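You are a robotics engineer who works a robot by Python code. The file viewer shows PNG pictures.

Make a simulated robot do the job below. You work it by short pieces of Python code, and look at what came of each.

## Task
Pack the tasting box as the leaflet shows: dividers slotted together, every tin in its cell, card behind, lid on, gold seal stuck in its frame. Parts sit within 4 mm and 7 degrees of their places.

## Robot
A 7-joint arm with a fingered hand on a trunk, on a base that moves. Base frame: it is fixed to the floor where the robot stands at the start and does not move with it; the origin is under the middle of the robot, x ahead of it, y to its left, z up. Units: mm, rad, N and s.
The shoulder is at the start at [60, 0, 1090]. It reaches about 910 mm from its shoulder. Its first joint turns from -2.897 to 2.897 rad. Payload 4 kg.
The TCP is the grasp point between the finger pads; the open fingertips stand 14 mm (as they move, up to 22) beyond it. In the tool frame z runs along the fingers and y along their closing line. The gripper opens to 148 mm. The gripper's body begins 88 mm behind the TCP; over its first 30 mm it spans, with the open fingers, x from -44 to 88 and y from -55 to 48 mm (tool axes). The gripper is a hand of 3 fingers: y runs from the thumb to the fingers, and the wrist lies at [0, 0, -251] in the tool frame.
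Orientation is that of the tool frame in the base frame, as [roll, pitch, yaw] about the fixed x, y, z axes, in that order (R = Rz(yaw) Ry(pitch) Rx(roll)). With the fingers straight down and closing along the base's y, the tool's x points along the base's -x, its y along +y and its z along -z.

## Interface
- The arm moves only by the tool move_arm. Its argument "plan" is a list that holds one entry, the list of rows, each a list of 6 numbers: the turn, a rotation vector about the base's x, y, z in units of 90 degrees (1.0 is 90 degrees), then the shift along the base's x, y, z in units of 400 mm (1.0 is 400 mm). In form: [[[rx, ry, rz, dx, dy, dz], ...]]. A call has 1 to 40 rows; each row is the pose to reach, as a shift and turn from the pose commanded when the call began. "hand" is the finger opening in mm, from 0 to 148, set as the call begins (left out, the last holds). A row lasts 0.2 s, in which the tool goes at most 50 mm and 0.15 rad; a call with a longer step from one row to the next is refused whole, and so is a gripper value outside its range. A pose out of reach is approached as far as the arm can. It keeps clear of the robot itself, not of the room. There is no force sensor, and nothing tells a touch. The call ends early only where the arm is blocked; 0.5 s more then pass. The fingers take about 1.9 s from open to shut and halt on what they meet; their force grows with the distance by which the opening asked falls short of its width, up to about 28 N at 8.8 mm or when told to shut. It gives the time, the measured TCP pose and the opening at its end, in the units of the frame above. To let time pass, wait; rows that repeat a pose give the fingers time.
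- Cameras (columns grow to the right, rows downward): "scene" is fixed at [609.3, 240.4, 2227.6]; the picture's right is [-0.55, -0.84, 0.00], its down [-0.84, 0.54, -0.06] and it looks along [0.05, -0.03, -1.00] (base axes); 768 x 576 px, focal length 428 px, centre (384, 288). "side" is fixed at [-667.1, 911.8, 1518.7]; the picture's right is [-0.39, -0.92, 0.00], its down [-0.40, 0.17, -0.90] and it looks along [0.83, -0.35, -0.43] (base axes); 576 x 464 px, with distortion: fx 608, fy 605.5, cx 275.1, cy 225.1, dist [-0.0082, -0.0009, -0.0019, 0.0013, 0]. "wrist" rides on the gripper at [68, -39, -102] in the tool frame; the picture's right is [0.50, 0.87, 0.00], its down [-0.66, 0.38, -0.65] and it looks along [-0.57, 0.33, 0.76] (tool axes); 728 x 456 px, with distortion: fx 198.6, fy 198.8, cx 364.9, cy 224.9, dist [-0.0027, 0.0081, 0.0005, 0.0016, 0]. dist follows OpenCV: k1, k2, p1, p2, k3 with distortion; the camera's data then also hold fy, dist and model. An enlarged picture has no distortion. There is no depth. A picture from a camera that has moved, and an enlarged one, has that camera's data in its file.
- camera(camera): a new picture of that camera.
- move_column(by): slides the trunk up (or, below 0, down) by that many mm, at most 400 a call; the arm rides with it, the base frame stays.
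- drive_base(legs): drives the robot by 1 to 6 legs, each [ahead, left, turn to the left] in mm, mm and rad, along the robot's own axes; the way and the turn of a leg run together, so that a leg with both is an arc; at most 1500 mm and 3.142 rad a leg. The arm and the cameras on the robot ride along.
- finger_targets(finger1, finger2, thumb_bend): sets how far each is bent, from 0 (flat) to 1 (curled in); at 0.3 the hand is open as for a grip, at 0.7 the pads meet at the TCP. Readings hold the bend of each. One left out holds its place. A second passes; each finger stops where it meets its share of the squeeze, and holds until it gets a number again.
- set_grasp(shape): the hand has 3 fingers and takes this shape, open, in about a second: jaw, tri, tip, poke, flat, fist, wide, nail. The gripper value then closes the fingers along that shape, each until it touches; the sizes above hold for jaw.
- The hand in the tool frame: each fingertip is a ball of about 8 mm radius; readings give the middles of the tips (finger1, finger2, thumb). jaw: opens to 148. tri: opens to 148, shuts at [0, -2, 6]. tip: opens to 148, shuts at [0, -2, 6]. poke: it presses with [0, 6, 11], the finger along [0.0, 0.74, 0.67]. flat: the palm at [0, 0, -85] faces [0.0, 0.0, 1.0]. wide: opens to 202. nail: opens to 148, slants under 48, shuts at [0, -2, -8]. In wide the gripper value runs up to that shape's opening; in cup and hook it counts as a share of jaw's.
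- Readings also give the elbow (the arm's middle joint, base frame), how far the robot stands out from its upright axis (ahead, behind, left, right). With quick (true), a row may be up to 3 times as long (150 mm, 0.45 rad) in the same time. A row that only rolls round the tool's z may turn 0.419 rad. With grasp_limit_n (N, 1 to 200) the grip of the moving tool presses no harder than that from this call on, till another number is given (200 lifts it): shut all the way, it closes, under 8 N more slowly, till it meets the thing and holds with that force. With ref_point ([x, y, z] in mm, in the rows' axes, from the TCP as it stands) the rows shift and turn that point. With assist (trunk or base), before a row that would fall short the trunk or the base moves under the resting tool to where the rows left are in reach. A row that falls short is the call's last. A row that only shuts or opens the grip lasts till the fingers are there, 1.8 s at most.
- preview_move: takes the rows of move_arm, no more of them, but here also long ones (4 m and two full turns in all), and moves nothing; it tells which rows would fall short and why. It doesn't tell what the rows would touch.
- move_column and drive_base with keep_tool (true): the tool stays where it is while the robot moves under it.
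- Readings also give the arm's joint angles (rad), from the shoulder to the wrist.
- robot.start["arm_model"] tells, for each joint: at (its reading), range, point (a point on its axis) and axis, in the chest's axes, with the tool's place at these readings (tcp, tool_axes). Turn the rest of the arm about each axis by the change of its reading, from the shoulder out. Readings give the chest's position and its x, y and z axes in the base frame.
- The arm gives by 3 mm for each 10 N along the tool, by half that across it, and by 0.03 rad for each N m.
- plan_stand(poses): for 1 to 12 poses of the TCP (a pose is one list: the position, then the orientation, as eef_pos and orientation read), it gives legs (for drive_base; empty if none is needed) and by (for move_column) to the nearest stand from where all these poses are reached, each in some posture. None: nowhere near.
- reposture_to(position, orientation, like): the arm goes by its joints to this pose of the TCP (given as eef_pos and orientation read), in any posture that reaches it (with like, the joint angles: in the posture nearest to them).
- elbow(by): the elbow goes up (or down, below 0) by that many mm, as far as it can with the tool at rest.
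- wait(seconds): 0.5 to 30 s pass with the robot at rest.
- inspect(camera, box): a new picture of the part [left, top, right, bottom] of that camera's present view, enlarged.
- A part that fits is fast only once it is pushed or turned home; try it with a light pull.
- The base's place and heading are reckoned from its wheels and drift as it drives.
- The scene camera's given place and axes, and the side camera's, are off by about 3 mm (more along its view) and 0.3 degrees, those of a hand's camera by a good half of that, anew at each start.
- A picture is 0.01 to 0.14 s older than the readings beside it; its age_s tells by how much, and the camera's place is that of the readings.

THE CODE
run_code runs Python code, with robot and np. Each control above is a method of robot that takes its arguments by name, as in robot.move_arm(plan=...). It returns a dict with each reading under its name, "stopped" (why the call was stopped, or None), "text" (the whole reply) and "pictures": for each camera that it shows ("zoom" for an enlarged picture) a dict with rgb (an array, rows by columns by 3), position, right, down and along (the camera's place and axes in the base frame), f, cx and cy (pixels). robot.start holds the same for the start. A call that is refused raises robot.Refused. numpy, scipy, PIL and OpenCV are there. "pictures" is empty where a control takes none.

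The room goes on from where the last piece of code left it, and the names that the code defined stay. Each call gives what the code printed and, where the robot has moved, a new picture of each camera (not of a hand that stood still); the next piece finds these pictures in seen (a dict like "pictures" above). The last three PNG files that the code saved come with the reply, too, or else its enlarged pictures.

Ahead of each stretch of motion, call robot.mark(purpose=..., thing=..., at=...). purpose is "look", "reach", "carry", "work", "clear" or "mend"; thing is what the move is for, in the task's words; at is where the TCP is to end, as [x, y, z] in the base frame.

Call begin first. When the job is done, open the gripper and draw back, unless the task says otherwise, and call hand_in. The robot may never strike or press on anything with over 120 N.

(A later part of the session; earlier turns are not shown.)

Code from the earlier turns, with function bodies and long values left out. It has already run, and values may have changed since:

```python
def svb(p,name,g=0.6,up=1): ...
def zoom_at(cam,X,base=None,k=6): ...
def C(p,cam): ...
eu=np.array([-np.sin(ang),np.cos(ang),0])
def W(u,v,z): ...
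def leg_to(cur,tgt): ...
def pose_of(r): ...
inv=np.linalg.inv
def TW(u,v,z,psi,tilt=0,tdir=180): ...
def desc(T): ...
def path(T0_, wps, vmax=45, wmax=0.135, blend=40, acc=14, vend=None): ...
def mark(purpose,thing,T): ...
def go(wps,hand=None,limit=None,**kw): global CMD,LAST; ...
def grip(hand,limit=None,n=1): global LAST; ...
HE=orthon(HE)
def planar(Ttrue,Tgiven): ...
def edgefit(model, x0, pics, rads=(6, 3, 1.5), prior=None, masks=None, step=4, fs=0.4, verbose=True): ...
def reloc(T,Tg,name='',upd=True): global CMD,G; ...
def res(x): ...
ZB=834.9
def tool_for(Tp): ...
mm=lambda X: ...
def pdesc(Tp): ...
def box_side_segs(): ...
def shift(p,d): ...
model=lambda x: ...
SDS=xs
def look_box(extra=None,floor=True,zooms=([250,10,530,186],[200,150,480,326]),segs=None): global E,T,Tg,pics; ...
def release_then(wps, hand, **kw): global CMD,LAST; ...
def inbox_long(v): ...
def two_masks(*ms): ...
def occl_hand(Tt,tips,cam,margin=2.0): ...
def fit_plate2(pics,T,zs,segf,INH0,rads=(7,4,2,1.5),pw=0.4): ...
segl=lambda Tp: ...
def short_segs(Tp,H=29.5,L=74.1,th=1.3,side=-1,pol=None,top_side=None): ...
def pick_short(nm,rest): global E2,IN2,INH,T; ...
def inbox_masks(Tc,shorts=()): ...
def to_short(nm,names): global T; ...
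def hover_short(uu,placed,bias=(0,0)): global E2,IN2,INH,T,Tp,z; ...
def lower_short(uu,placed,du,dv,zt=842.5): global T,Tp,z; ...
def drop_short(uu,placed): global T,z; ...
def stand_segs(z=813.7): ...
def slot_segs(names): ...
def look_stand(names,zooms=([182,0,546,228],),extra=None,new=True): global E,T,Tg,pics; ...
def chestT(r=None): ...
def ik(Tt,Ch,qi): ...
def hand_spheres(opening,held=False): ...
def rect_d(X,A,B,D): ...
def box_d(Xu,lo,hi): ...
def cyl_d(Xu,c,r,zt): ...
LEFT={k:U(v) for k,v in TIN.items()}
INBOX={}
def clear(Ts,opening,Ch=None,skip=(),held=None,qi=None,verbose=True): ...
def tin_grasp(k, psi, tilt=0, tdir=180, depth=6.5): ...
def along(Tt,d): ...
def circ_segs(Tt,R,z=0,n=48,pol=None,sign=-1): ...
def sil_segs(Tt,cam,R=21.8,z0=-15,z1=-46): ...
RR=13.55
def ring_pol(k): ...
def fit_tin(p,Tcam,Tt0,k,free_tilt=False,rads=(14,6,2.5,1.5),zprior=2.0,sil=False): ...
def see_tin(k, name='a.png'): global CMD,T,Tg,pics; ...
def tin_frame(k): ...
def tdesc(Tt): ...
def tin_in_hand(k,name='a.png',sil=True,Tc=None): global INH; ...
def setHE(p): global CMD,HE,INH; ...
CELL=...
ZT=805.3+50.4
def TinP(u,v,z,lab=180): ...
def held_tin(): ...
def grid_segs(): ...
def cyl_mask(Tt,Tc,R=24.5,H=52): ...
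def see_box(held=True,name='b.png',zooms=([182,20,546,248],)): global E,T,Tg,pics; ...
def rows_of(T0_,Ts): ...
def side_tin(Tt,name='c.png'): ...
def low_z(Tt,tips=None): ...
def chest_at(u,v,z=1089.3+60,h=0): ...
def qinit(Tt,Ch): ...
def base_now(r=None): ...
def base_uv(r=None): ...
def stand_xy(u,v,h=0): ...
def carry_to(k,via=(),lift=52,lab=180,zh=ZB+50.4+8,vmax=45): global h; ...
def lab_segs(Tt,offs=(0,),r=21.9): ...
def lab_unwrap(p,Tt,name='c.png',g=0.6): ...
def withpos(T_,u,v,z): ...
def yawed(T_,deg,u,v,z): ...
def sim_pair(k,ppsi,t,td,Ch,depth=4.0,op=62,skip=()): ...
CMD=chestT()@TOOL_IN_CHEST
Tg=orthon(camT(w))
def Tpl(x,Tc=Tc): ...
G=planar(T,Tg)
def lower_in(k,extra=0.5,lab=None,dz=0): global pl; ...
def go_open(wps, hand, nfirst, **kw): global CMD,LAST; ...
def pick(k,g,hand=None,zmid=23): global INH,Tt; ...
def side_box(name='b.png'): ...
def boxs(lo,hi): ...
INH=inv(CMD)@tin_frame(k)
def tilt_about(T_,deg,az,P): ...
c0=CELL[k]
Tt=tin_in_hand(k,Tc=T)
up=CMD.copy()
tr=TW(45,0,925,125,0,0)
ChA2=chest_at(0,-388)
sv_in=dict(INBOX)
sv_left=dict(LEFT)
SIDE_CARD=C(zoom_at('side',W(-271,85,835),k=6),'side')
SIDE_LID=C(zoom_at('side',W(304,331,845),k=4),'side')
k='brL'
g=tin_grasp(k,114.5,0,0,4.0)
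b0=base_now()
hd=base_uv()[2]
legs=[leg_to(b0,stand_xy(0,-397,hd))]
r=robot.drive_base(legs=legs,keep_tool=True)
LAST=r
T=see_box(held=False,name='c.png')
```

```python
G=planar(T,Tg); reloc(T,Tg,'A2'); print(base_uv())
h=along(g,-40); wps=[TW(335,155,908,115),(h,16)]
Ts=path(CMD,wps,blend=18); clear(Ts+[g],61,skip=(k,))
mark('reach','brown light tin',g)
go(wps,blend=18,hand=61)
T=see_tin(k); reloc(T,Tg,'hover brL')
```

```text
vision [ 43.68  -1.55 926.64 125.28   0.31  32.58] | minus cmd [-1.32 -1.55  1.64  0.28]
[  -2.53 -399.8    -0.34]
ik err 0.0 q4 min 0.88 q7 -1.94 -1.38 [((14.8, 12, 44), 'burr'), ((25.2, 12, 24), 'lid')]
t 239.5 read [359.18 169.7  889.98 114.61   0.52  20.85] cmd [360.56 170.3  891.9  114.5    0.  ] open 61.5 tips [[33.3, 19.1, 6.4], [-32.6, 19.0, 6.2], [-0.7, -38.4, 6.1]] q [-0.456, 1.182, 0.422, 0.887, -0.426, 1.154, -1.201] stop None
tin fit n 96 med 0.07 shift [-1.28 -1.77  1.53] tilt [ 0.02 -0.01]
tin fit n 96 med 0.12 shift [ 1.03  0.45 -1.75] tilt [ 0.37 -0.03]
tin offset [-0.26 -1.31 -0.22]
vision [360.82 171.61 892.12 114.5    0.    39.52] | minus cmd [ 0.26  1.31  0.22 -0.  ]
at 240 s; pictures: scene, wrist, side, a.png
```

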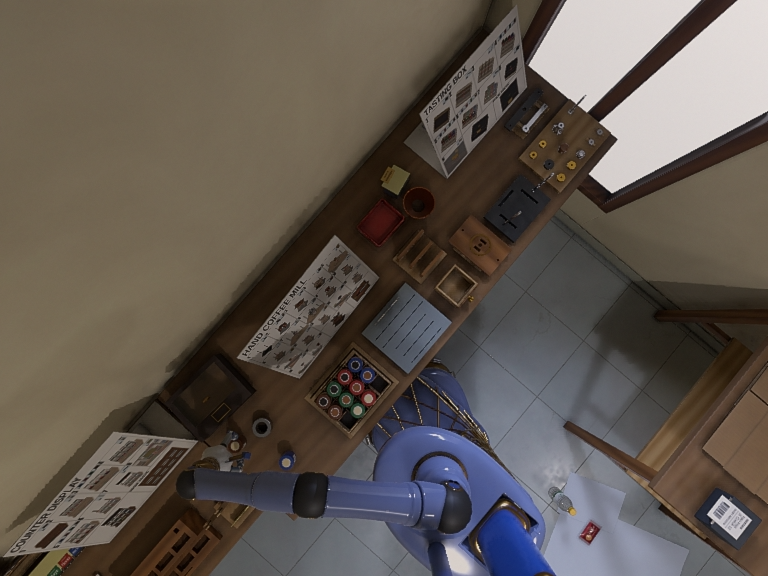

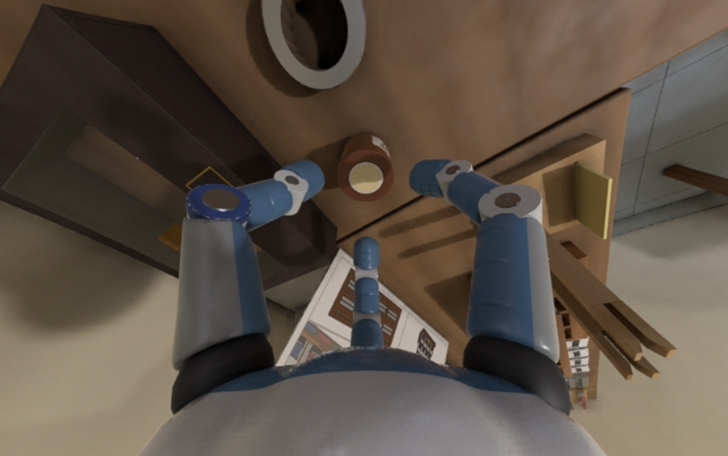

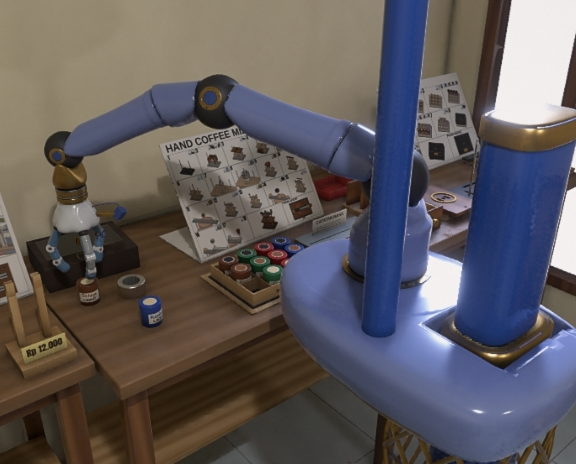

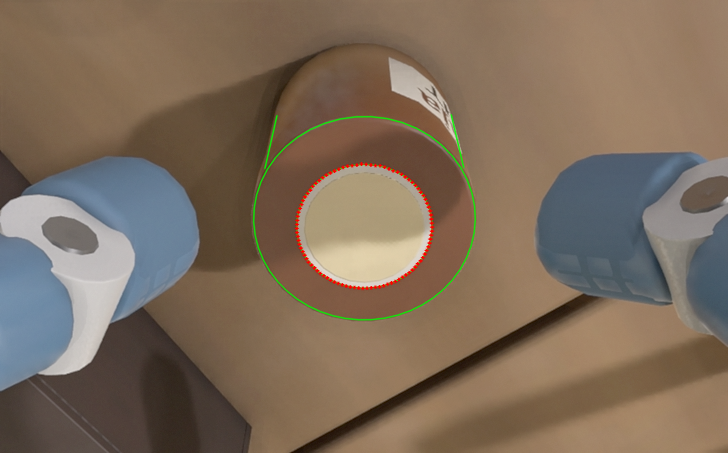

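```python
g=tin_grasp(k,114.5,0,0,4.8)
pick(k,g)
print([(np.array(t_)-INH[:3,3])@(-INH[:3,2]) for t_ in LAST['fingertips']])
```

```text
t 240.7 read [360.21 167.75 850.22 114.61   0.52  20.85] cmd [360.56 170.3  851.1  114.5    0.  ] open 61.5 tips [[33.3, 19.1, 6.4], [-32.6, 19.0, 6.2], [-0.7, -38.4, 6.1]] q [-0.463, 1.244, 0.408, 0.888, -0.436, 1.087, -1.194] stop None
t 241.8 read [360.11 167.72 850.32 114.61   0.4   19.77] cmd [360.56 170.3  851.1  114.5    0.  ] open 43.4 tips [[23.9, 14.3, 4.6], [-23.9, 14.1, 5.0], [0.1, -27.5, 5.4]] q [-0.463, 1.244, 0.408, 0.89, -0.436, 1.086, -1.194] stop None
tin fit n 96 med 0.1 shift [-0.33 -1.03  1.69] tilt [-0.05 -0.01]
tin fit n 96 med 0.15 shift [ 0.89  0.44 -1.07] tilt [-0.36 -0.57]
tin now [361.12 169.71 851.04  -0.53   0.41 159.5 ] in hand [0.3  0.75 0.06] axis [-0.   -0.01 -1.  ]
[np.float64(4.759332497449003), np.float64(5.031792107254177), np.float64(5.020150543412773)]
at 242 s; pictures: scene, wrist, side, a.png
```

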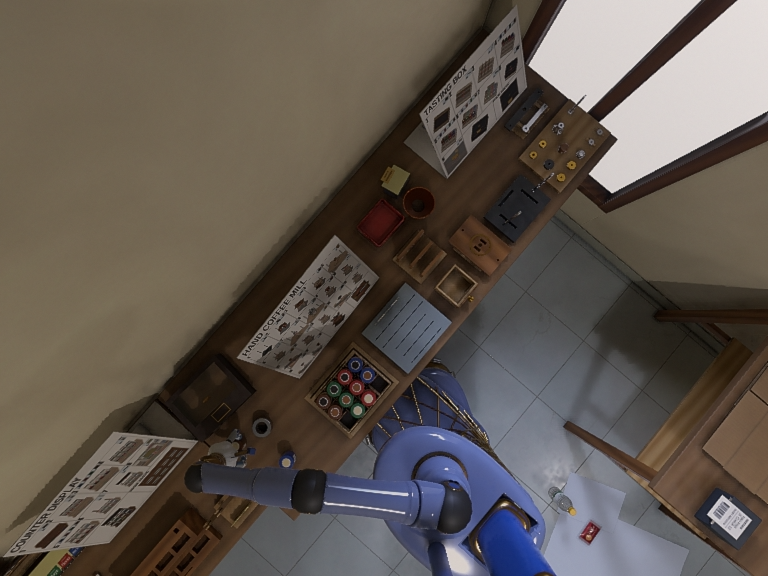

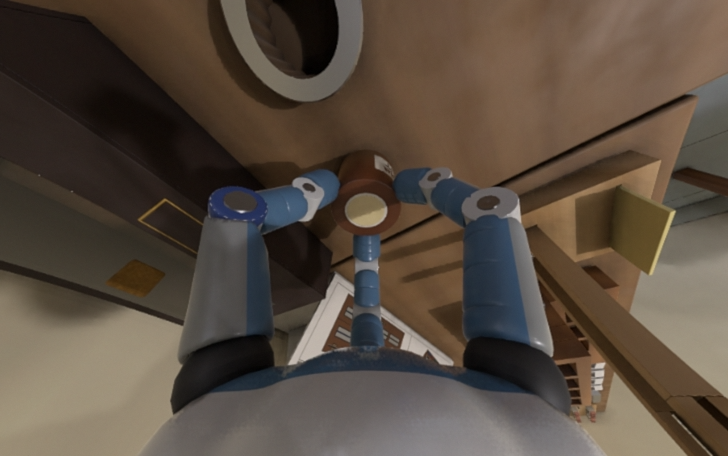

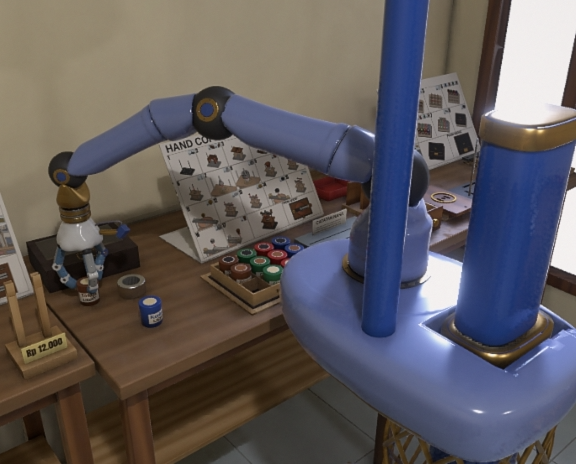

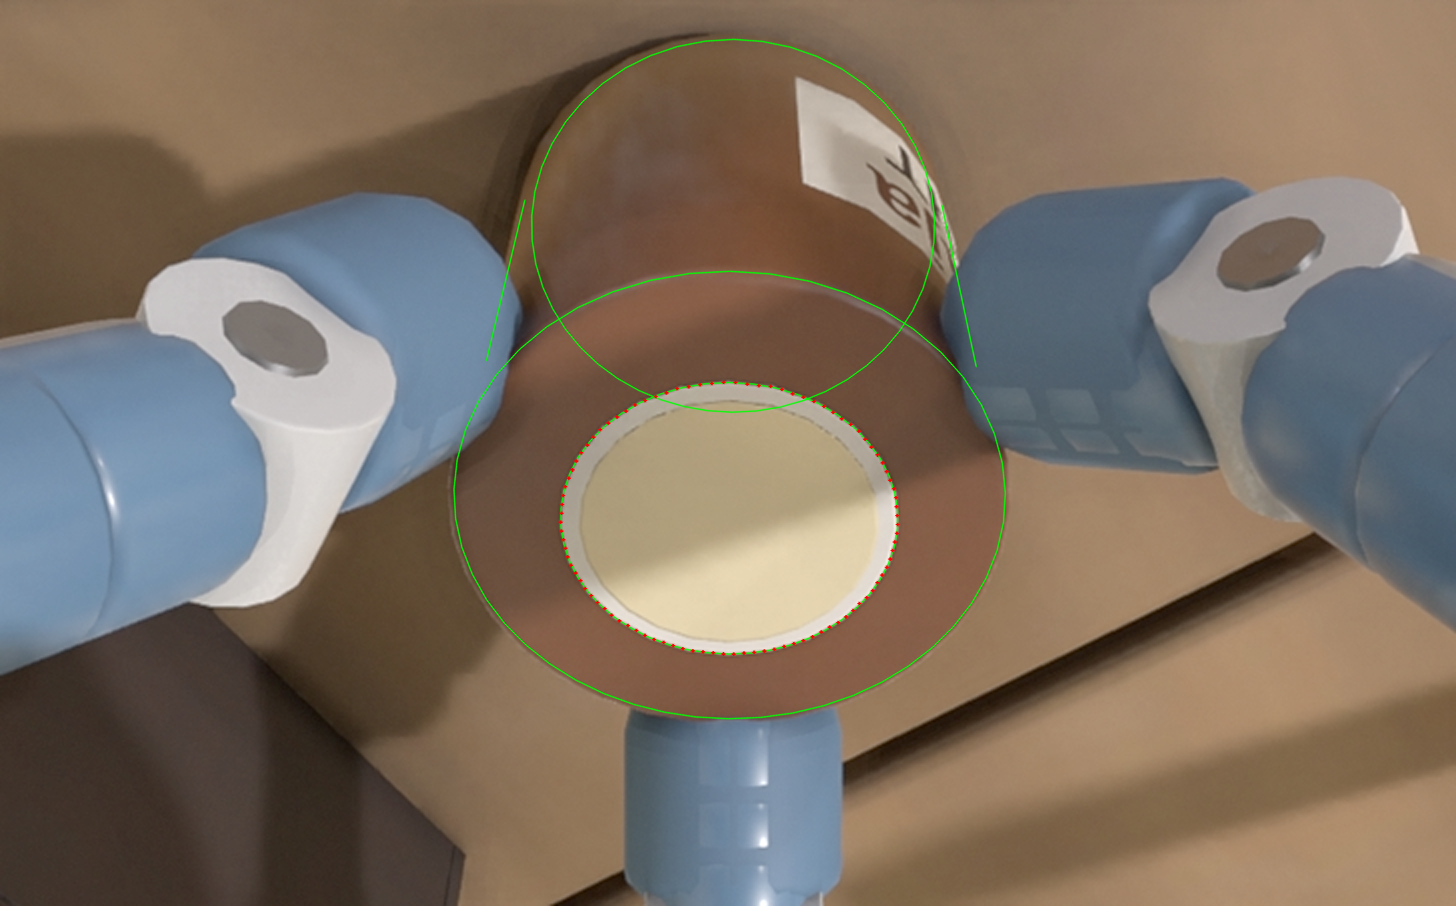

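```python
LEFT.pop(k,None); c=CELL[k]; h=tool_for(TinP(c[0],c[1],ZB+50.4+24,180)); pre=h.copy(); pre[:3,3]+=[0,0,10]+14*eu
wps=[(withpos(CMD,350,162,915),28),yawed(CMD,12,190,10,922),pre,(h,14)]
bl=[30,50,10]
Ts=path(CMD,wps,blend=bl); clear(Ts,44,held=held_tin()); print(desc(h),len(Ts))
mark('carry','brown light tin',tool_for(TinP(*CELL[k],ZT)))
go(wps,blend=bl)
T=see_box(); Tt=tin_in_hand(k,Tc=T); z=side_tin(Tt)
```

```text
ik err 0.0 q4 min 0.92 q7 -2.05 -1.35 [((8.6, 13, 83), 'brM'), ((8.7, 13, 81), 'grL'), ((8.8, 0, 82), 'table'), ((16.2, 1, 81), 'burr'), ((22.3, 13, 79), 'box'), ((27.8, 13, 82), 'grM')]
[ 75.98 -50.05 909.37 135.     0.67 147.94] 14
t 245.0 read [ 74.94 -51.1  908.52 134.84   0.68  98.72] cmd [ 75.98 -50.05 909.37 135.     0.67] open 43.3 tips [[23.2, 13.1, 4.5], [-24.4, 13.5, 5.2], [0.1, -27.5, 5.4]] q [0.162, 0.401, 0.492, 2.435, -0.534, 0.4, -1.566] stop None
edgefit n [133, 113] med 0.294
tool [ 75.49 -52.05 907.85 134.98   0.79 144.85] minus cmd [-0.49 -2.   -1.52 -0.02]
tin fit n 96 med 0.1 shift [-1.2   0.33  1.26] tilt [-0.05  0.01]
tin fit n 96 med 0.16 shift [ 1.08  0.11 -1.21] tilt [-0.28 -0.02]
tin now [ 75.69 -52.35 907.83  -0.18  -0.06 179.98] in hand [0.07 0.36 0.01] axis [ 0.   -0.02 -1.  ]
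at 245 s; pictures: scene, wrist, side, b.png, a.png, c.png
```

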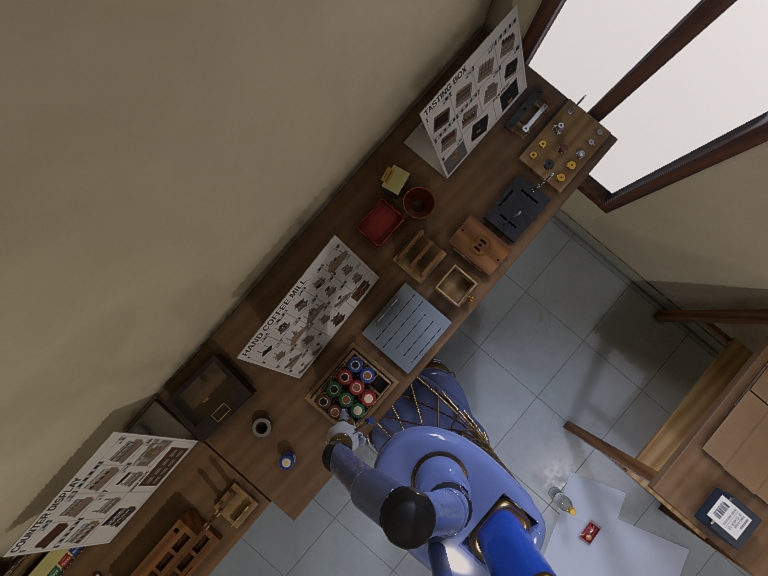

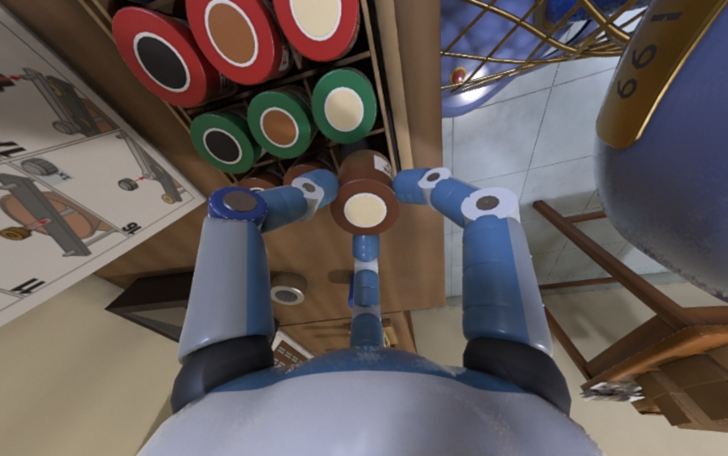

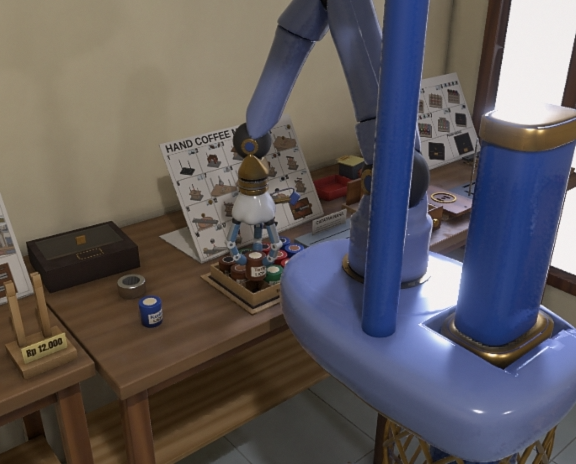

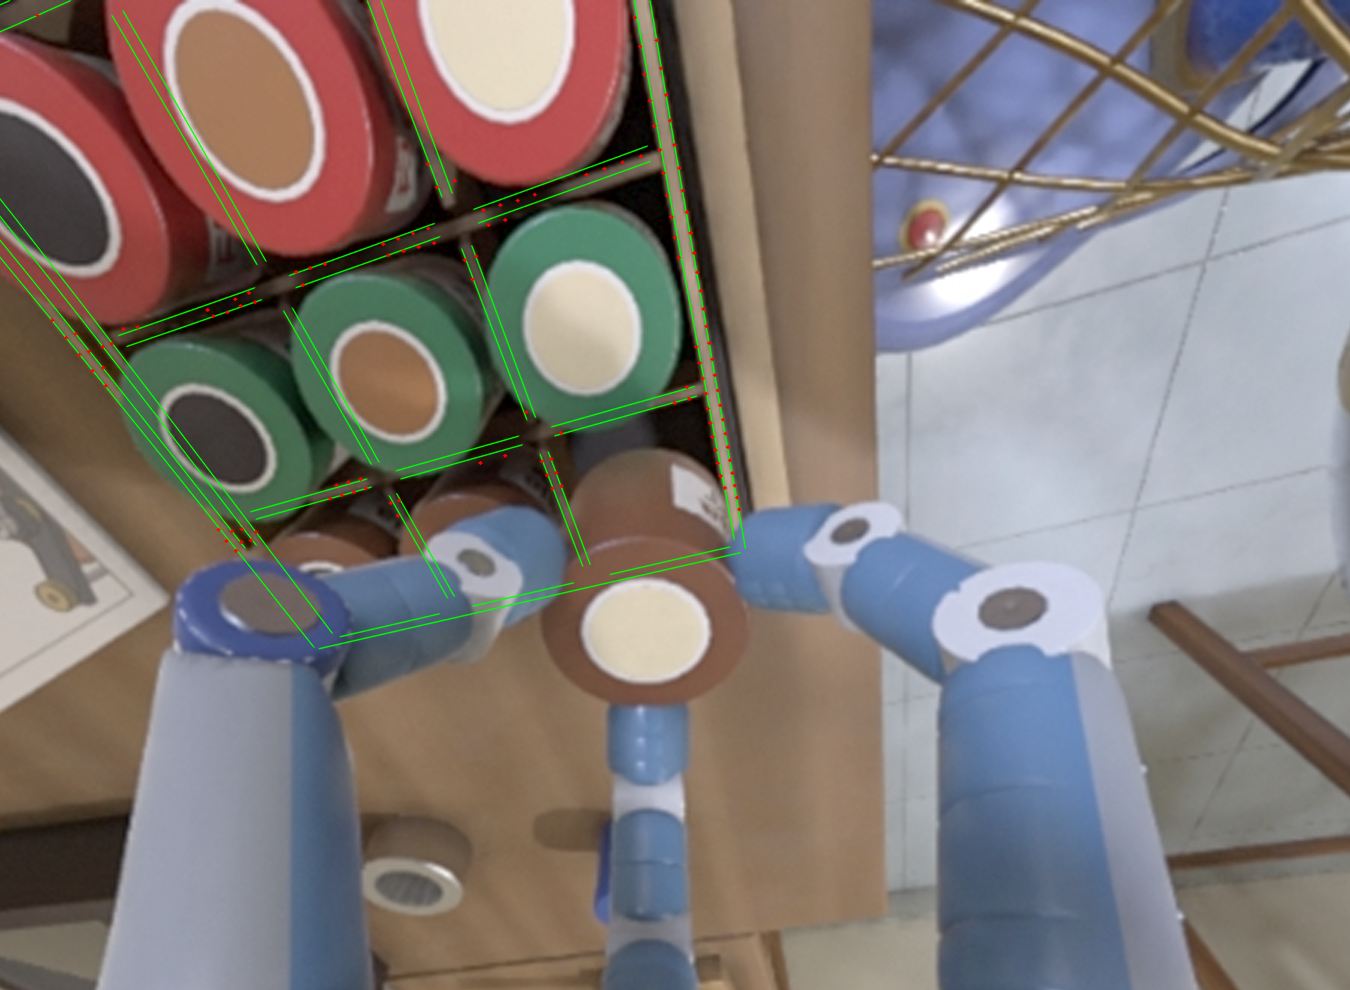

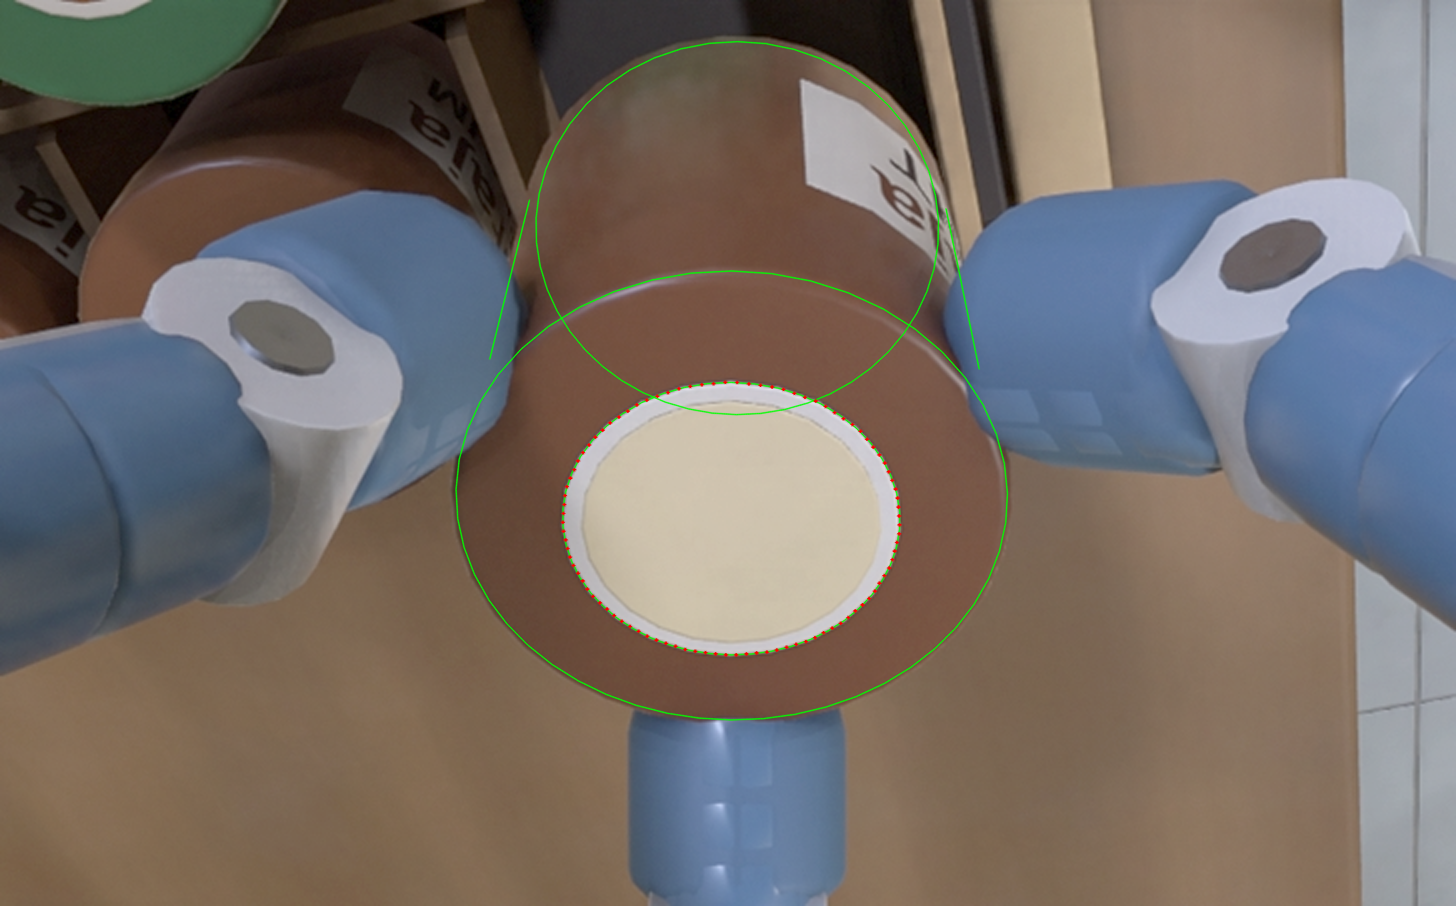

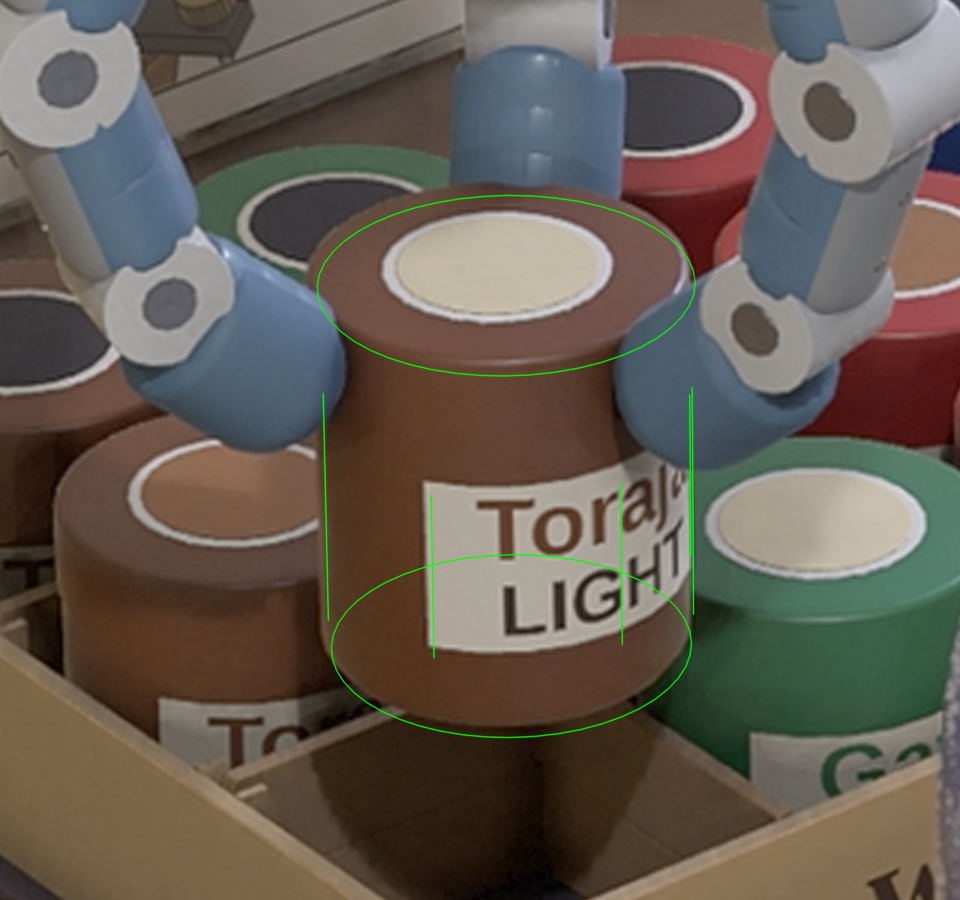

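```python
reloc(T,Tg,'over cell brL')
c0=CELL[k]; CELL[k]=(c0[0]-0.4,c0[1]-0.5); lower_in(k,extra=0.3); CELL[k]=c0
T=see_box(); Tt=tin_in_hand(k,Tc=T); print(low_z(T@inv(HE)))
z=side_tin(Tt)
```

```text
vision [ 75.49 -52.05 907.85 134.98   0.79 144.85] | minus cmd [-0.49 -2.   -1.52 -0.02]
lift 0.3
t 246.5 read [ 76.47 -51.16 857.6  134.84   0.75  91.67] cmd [ 75.7  -51.   856.02 134.98   0.87] open 42.3 tips [[23.2, 13.1, 4.5], [-24.4, 13.5, 5.2], [0.1, -27.5, 5.4]] q [-0.037, 0.557, 0.274, 2.419, -0.714, 0.241, -1.393] stop None
edgefit n [79, 59] med 0.461
tool [ 75.11 -50.83 854.51 135.91   1.43 128.26] minus cmd [-0.59  0.17 -1.51  0.93]
tin fit n 96 med 0.07 shift [-0.93  0.16  0.62] tilt [-0.02  0.02]
tin fit n 96 med 0.15 shift [ 0.9   0.05 -0.96] tilt [0.31 0.51]
tin now [ 75.28 -50.92 854.14   0.8   -0.8  180.92] in hand [-0.06  0.2   0.36] axis [ 0. -0. -1.]
[849.76 848.89 849.79]
at 246 s; pictures: scene, wrist, side, b.png, a.png, c.png
```

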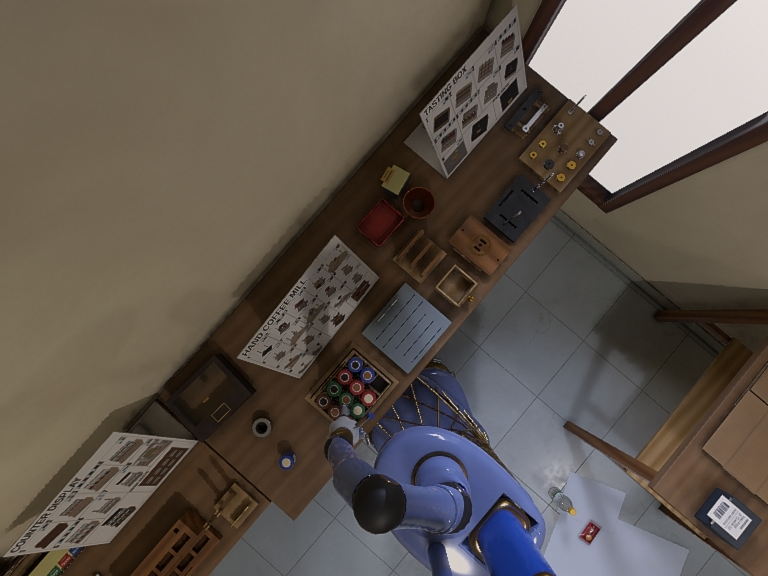

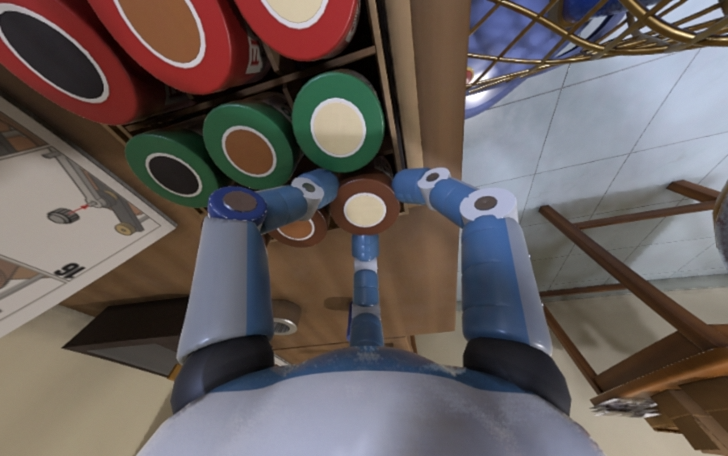

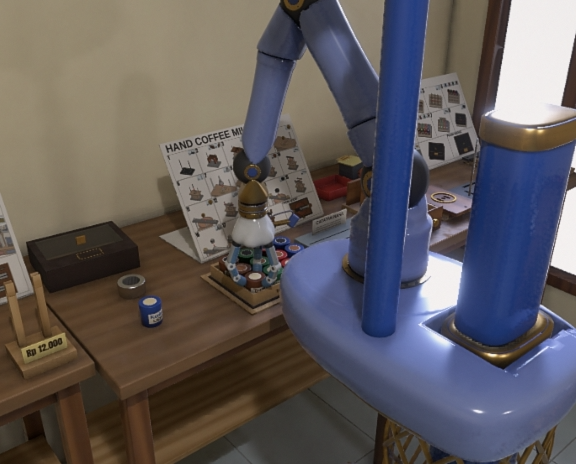

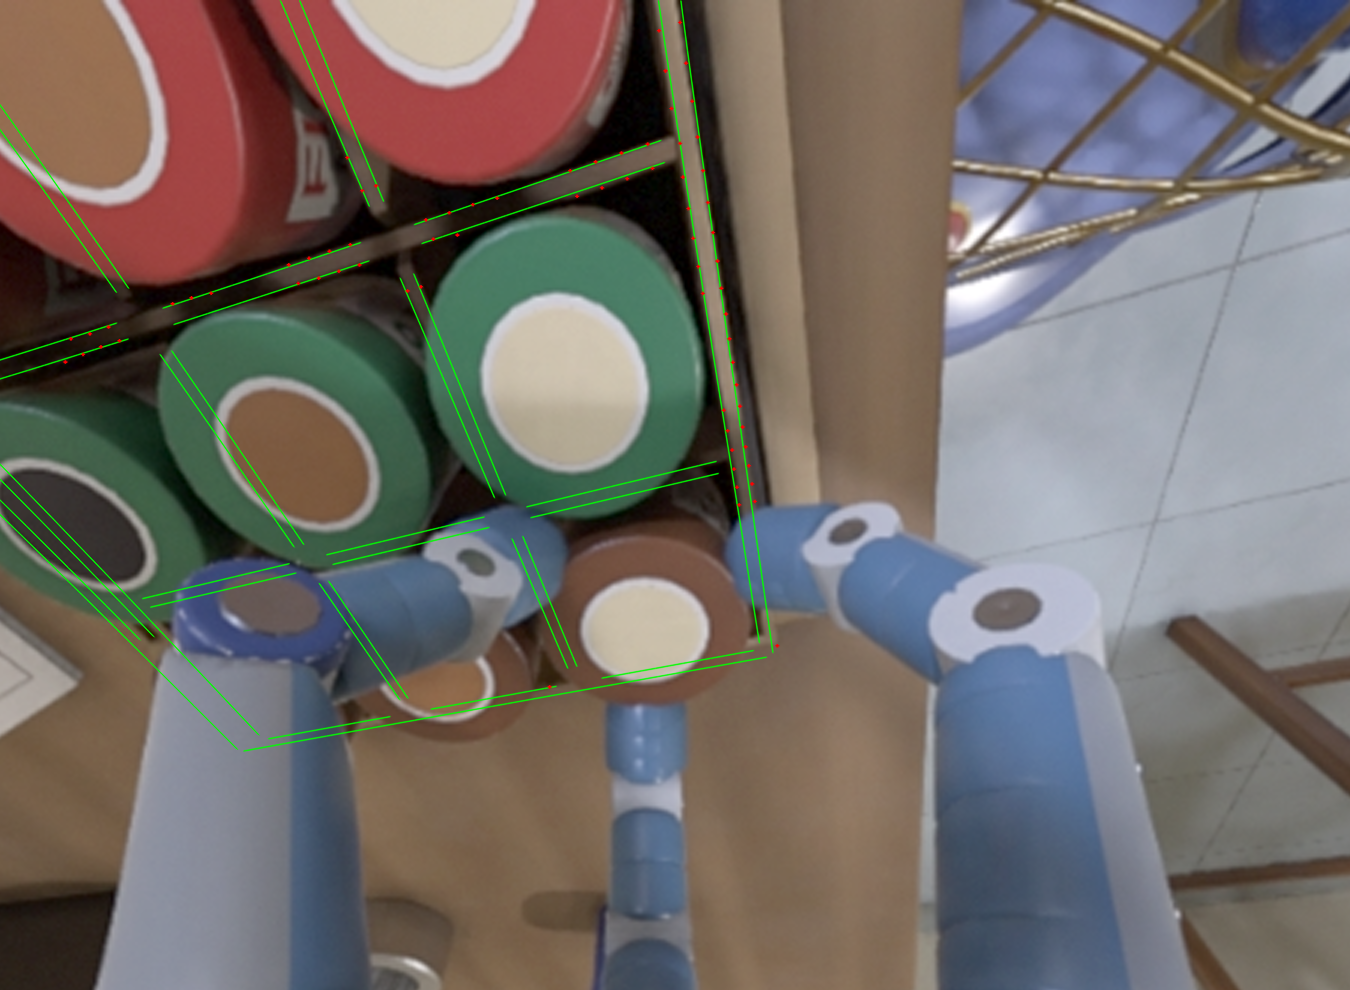

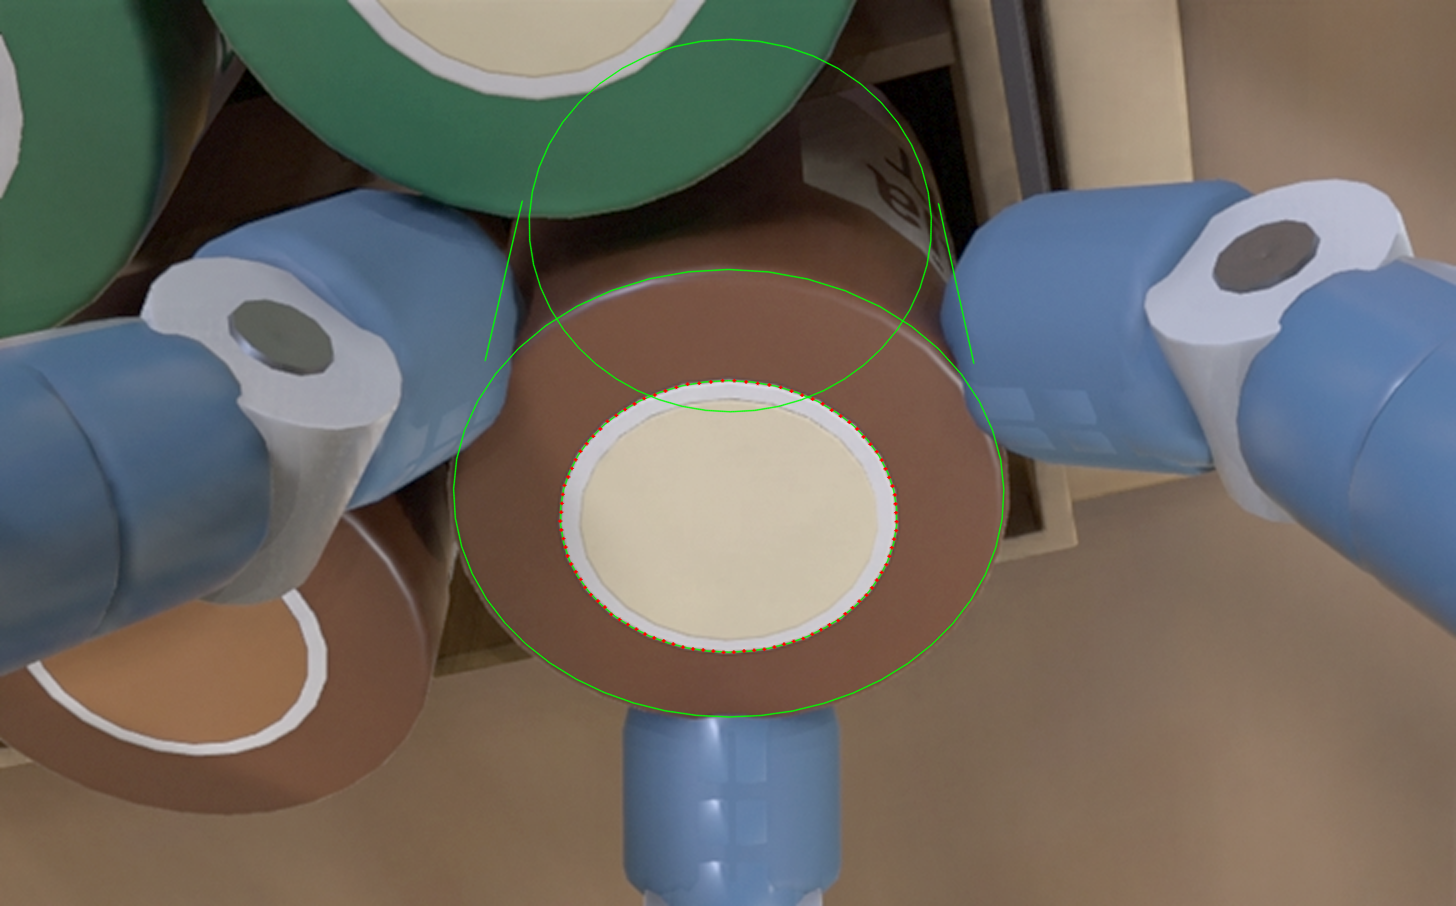

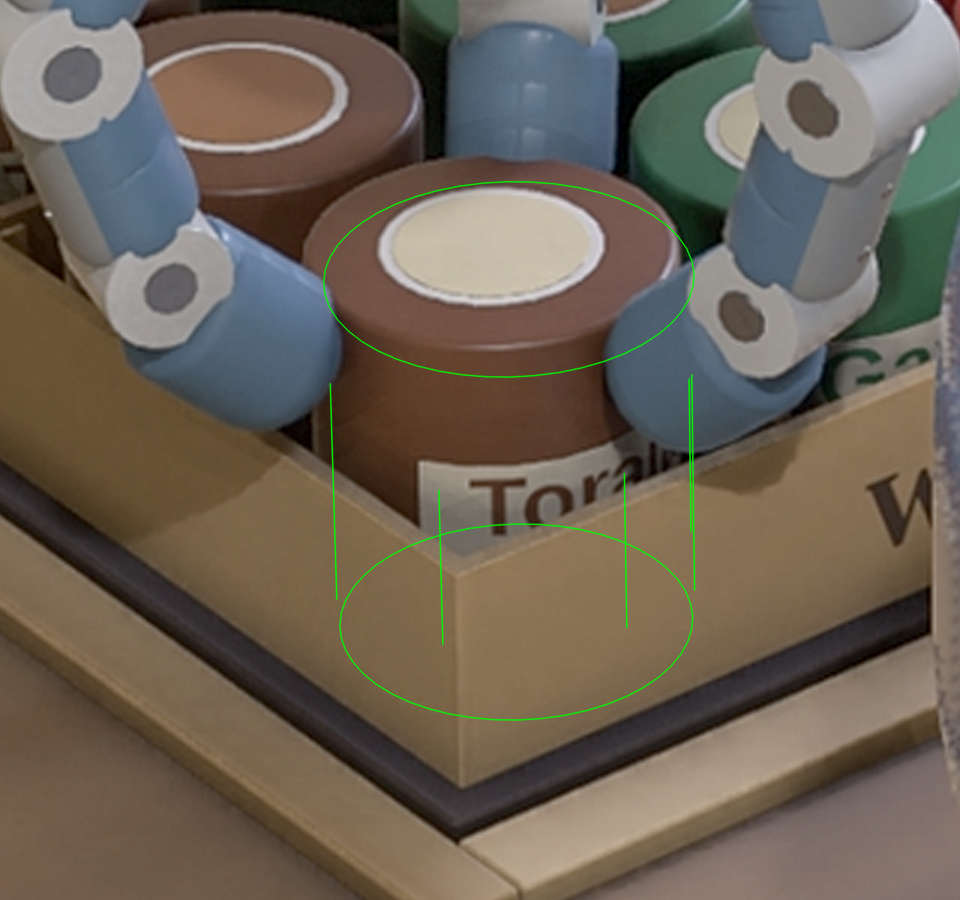

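```python
INBOX[k]=CELL[k]
up=CMD.copy(); up[2,3]+=34
k='blL'; g=tin_grasp(k,-114,0,0,4.8); h=along(g,-40)
wps=[(up,20),TW(150,-15,920,55),TW(235,10,920,-35),TW(290,15,902,-108),(h,16)]; bl=[12,60,60,12]
Ts=path(CMD,wps,blend=bl); clear(Ts+[g],60,skip=('brL',k)); print(len(Ts))
print(robot.preview_move(plan=[rows_of(CMD,Ts[:40])])['text'][:60])
mark('clear','brown light tin',up); grip(51)
mark('reach','blue light tin',g)
go(wps,blend=bl)
T=see_tin(k); reloc(T,Tg,'hover blL')
side_box()
```

```text
ik err 0.0 q4 min 1.81 q7 -1.95 2.69 [((1.0, 0, 44), 'grM'), ((2.9, 0, 44), 'grL'), ((3.9, 0, 44), 'brM'), ((15.5, 0, 44), 'box')]
38
every row is in reach
fingertips at the last pose, as now be
t 247.9 read [ 76.45 -51.07 858.   134.84   0.84  97.02] cmd [ 75.7  -51.   856.02 134.98   0.87] open 51.0 tips [[28.3, 15.8, 5.8], [-29.0, 15.8, 5.6], [-0.1, -33.1, 6.4]] q [-0.038, 0.555, 0.274, 2.419, -0.714, 0.243, -1.391] stop None
t 256.0 read [ 294.78   15.08  892.4  -113.84    0.55  112.88] cmd [ 294.48   14.62  891.1  -114.      0.  ] open 51.6 tips [[29.0, 17.3, 6.0], [-29.0, 15.8, 5.6], [-0.1, -33.1, 6.4]] q [-1.107, 0.764, -0.513, 1.82, 0.536, 0.7, 2.272] stop None
tin fit n 96 med 0.05 shift [-1.87 -0.45 -1.89] tilt [0.   0.01]
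tin fit n 96 med 0.1 shift [-0.29 -0.76 -0.93] tilt [0.44 0.05]
tin offset [-2.16 -1.2  -2.82]
vision [ 296.63   15.82  893.92 -114.      0.    157.55] | minus cmd [2.16 1.2  2.82 0.  ]
at 256 s; pictures: scene, wrist, side, a.png, b.png
```

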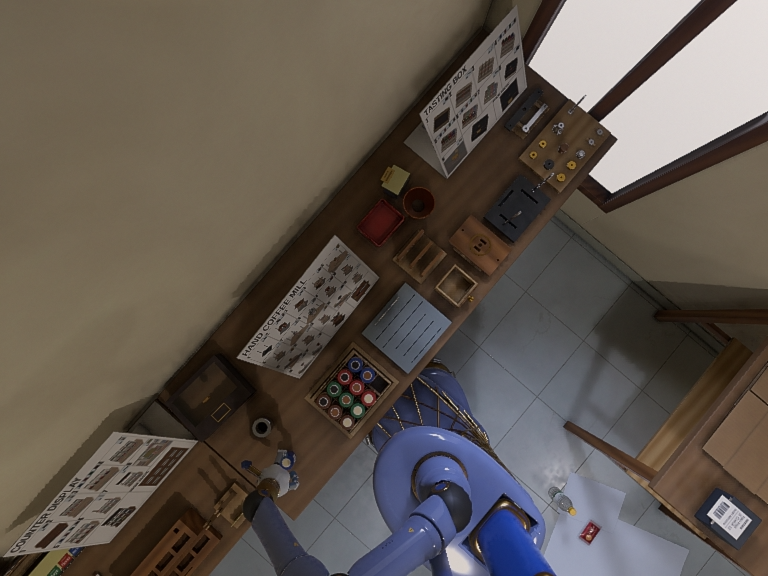

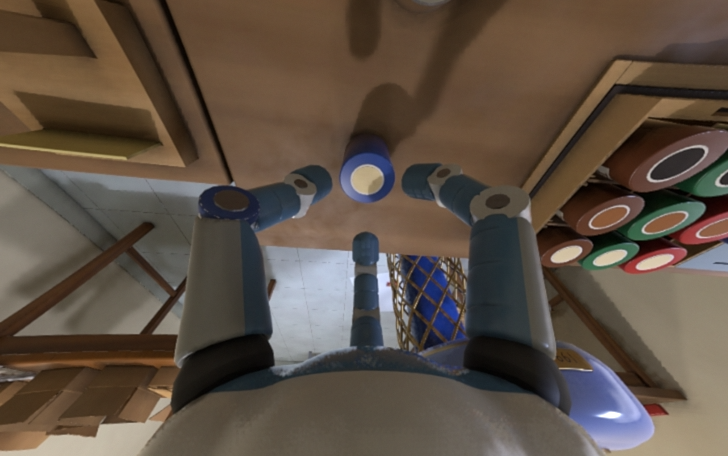

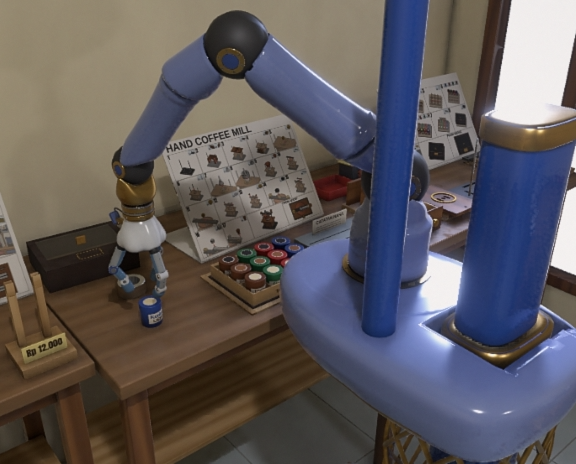

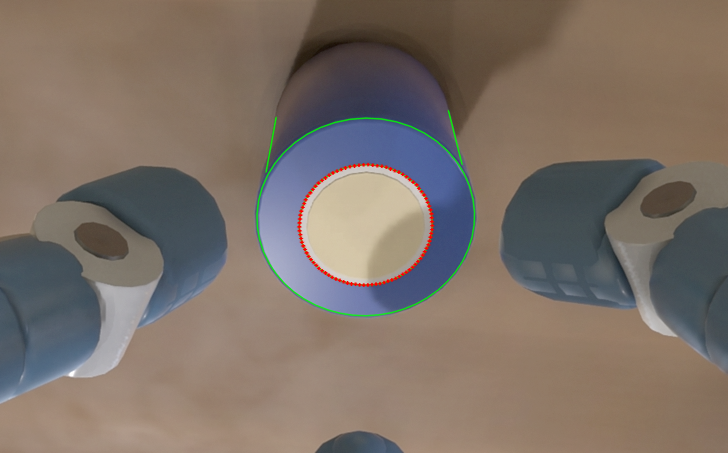

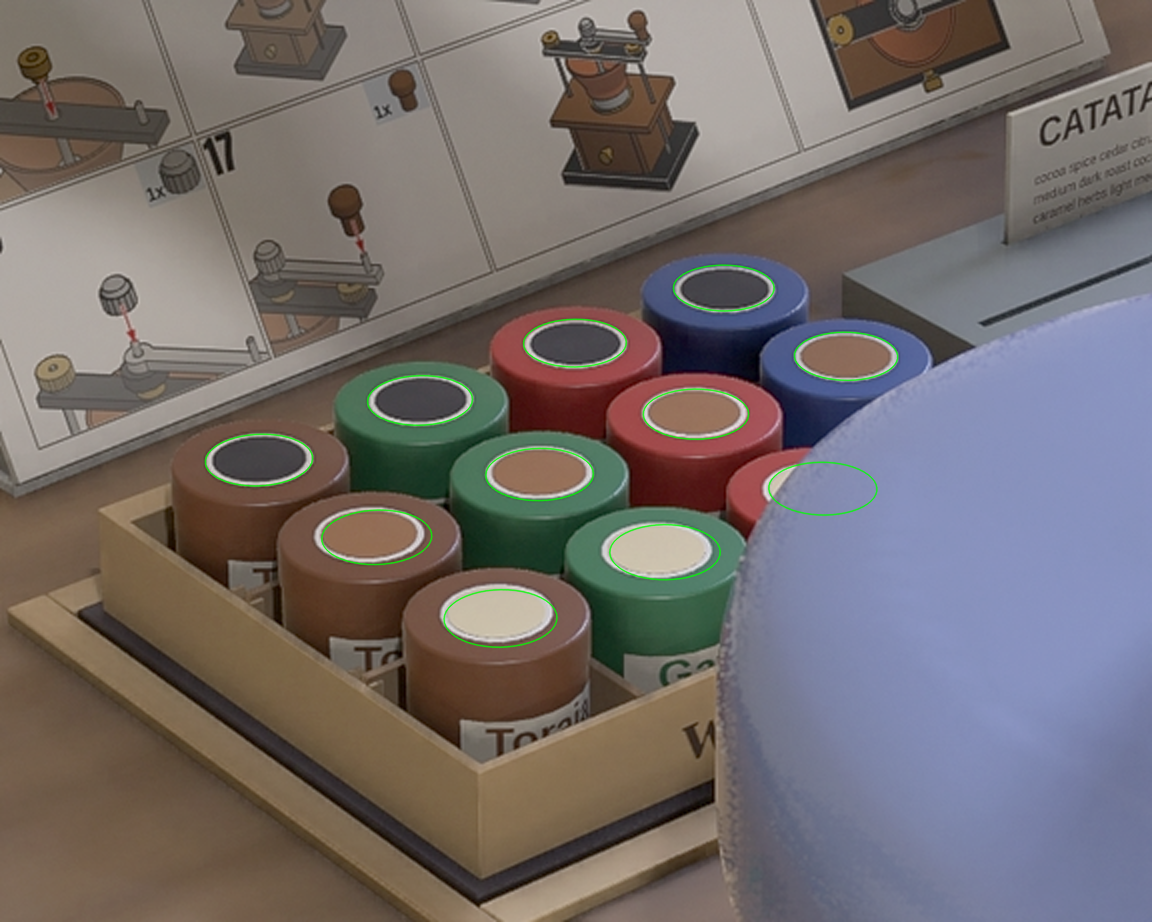

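```python
def survey(keys,useside=True):
    a=C(zoom_at('scene',W(0,0,850),k=6),'scene'); b=shift(C(zoom_at('side',W(0,10,850),k=4.5),'side'),SDS); out={}
    for kk in keys:
        c=CELL[kk]; ps=[a,b] if useside else [a]
        x,E,s=edgefit(lambda x:(ps,circ_segs(TinP(c[0]+x[0],c[1]+x[1],855.3+x[2]),RR,pol=ring_pol(kk))),np.zeros(3),ps,(5,3,1.5),prior=lambda x:[x[2]/(20 if useside else 0.05)],verbose=False)
        out[kk]=x; print(kk,x.round(2),[len(e[0]) for e in E],round(float(np.median(np.abs(s.fun))),2))
    return out,a
SV,a_img=survey([kk for kk in INBOX if kk!='rdL'])
svb(a_img,'b.png',0.6,1)
g=tin_grasp(k,-114,0,0,4.0)
pick(k,g,hand=61)
print([(np.array(t_)-INH[:3,3])@(-INH[:3,2]) for t_ in LAST['fingertips']])
```

```text
rdD [ 0.34 -0.71  0.1 ] [96, 96] 0.09
grD [-0.08 -0.23  0.09] [96, 96] 0.12
brD [-0.09 -0.02  0.08] [96, 96] 0.1
blD [ 0.46 -1.06  0.12] [96, 96] 0.11
blM [ 0.34 -0.44  0.1 ] [96, 96] 0.08
rdM [-0.01  0.64  0.08] [96, 96] 0.13
grM [-0.46  0.75  0.1 ] [96, 96] 0.1
brM [0.81 2.1  0.07] [96, 96] 0.08
grL [1.06 1.97 0.06] [96, 96] 0.07
brL [-0.65  2.47  0.07] [96, 96] 0.08
t 257.2 read [ 292.19   13.44  850.52 -113.72    0.55  113.  ] cmd [ 294.48   14.62  851.9  -114.      0.  ] open 61.9 tips [[33.6, 19.0, 5.7], [-32.8, 18.5, 5.0], [0.4, -39.1, 5.9]] q [-1.065, 0.848, -0.454, 1.82, 0.588, 0.613, 2.231] stop None
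t 258.4 read [ 292.39   13.49  850.62 -113.72    0.55  113.  ] cmd [ 294.48   14.62  851.9  -114.      0.  ] open 42.4 tips [[23.1, 14.1, 4.8], [-22.7, 13.1, 4.7], [0.0, -28.6, 5.3]] q [-1.065, 0.846, -0.454, 1.82, 0.588, 0.613, 2.231] stop None
tin fit n 96 med 0.09 shift [-0.15  0.87  2.4 ] tilt [-0.01 -0.04]
tin fit n 96 med 0.16 shift [-0.2  -0.66 -0.71] tilt [-0.03 -0.42]
tin now [294.12  14.83 852.12   0.13   0.41 201.  ] in hand [ 0.34  0.24 -0.22] axis [ 0.01 -0.   -1.  ]
[np.float64(4.959617065439), np.float64(5.110658886288696), np.float64(5.379729859698417)]
at 258 s; pictures: scene, wrist, side, b.png, a.png
```

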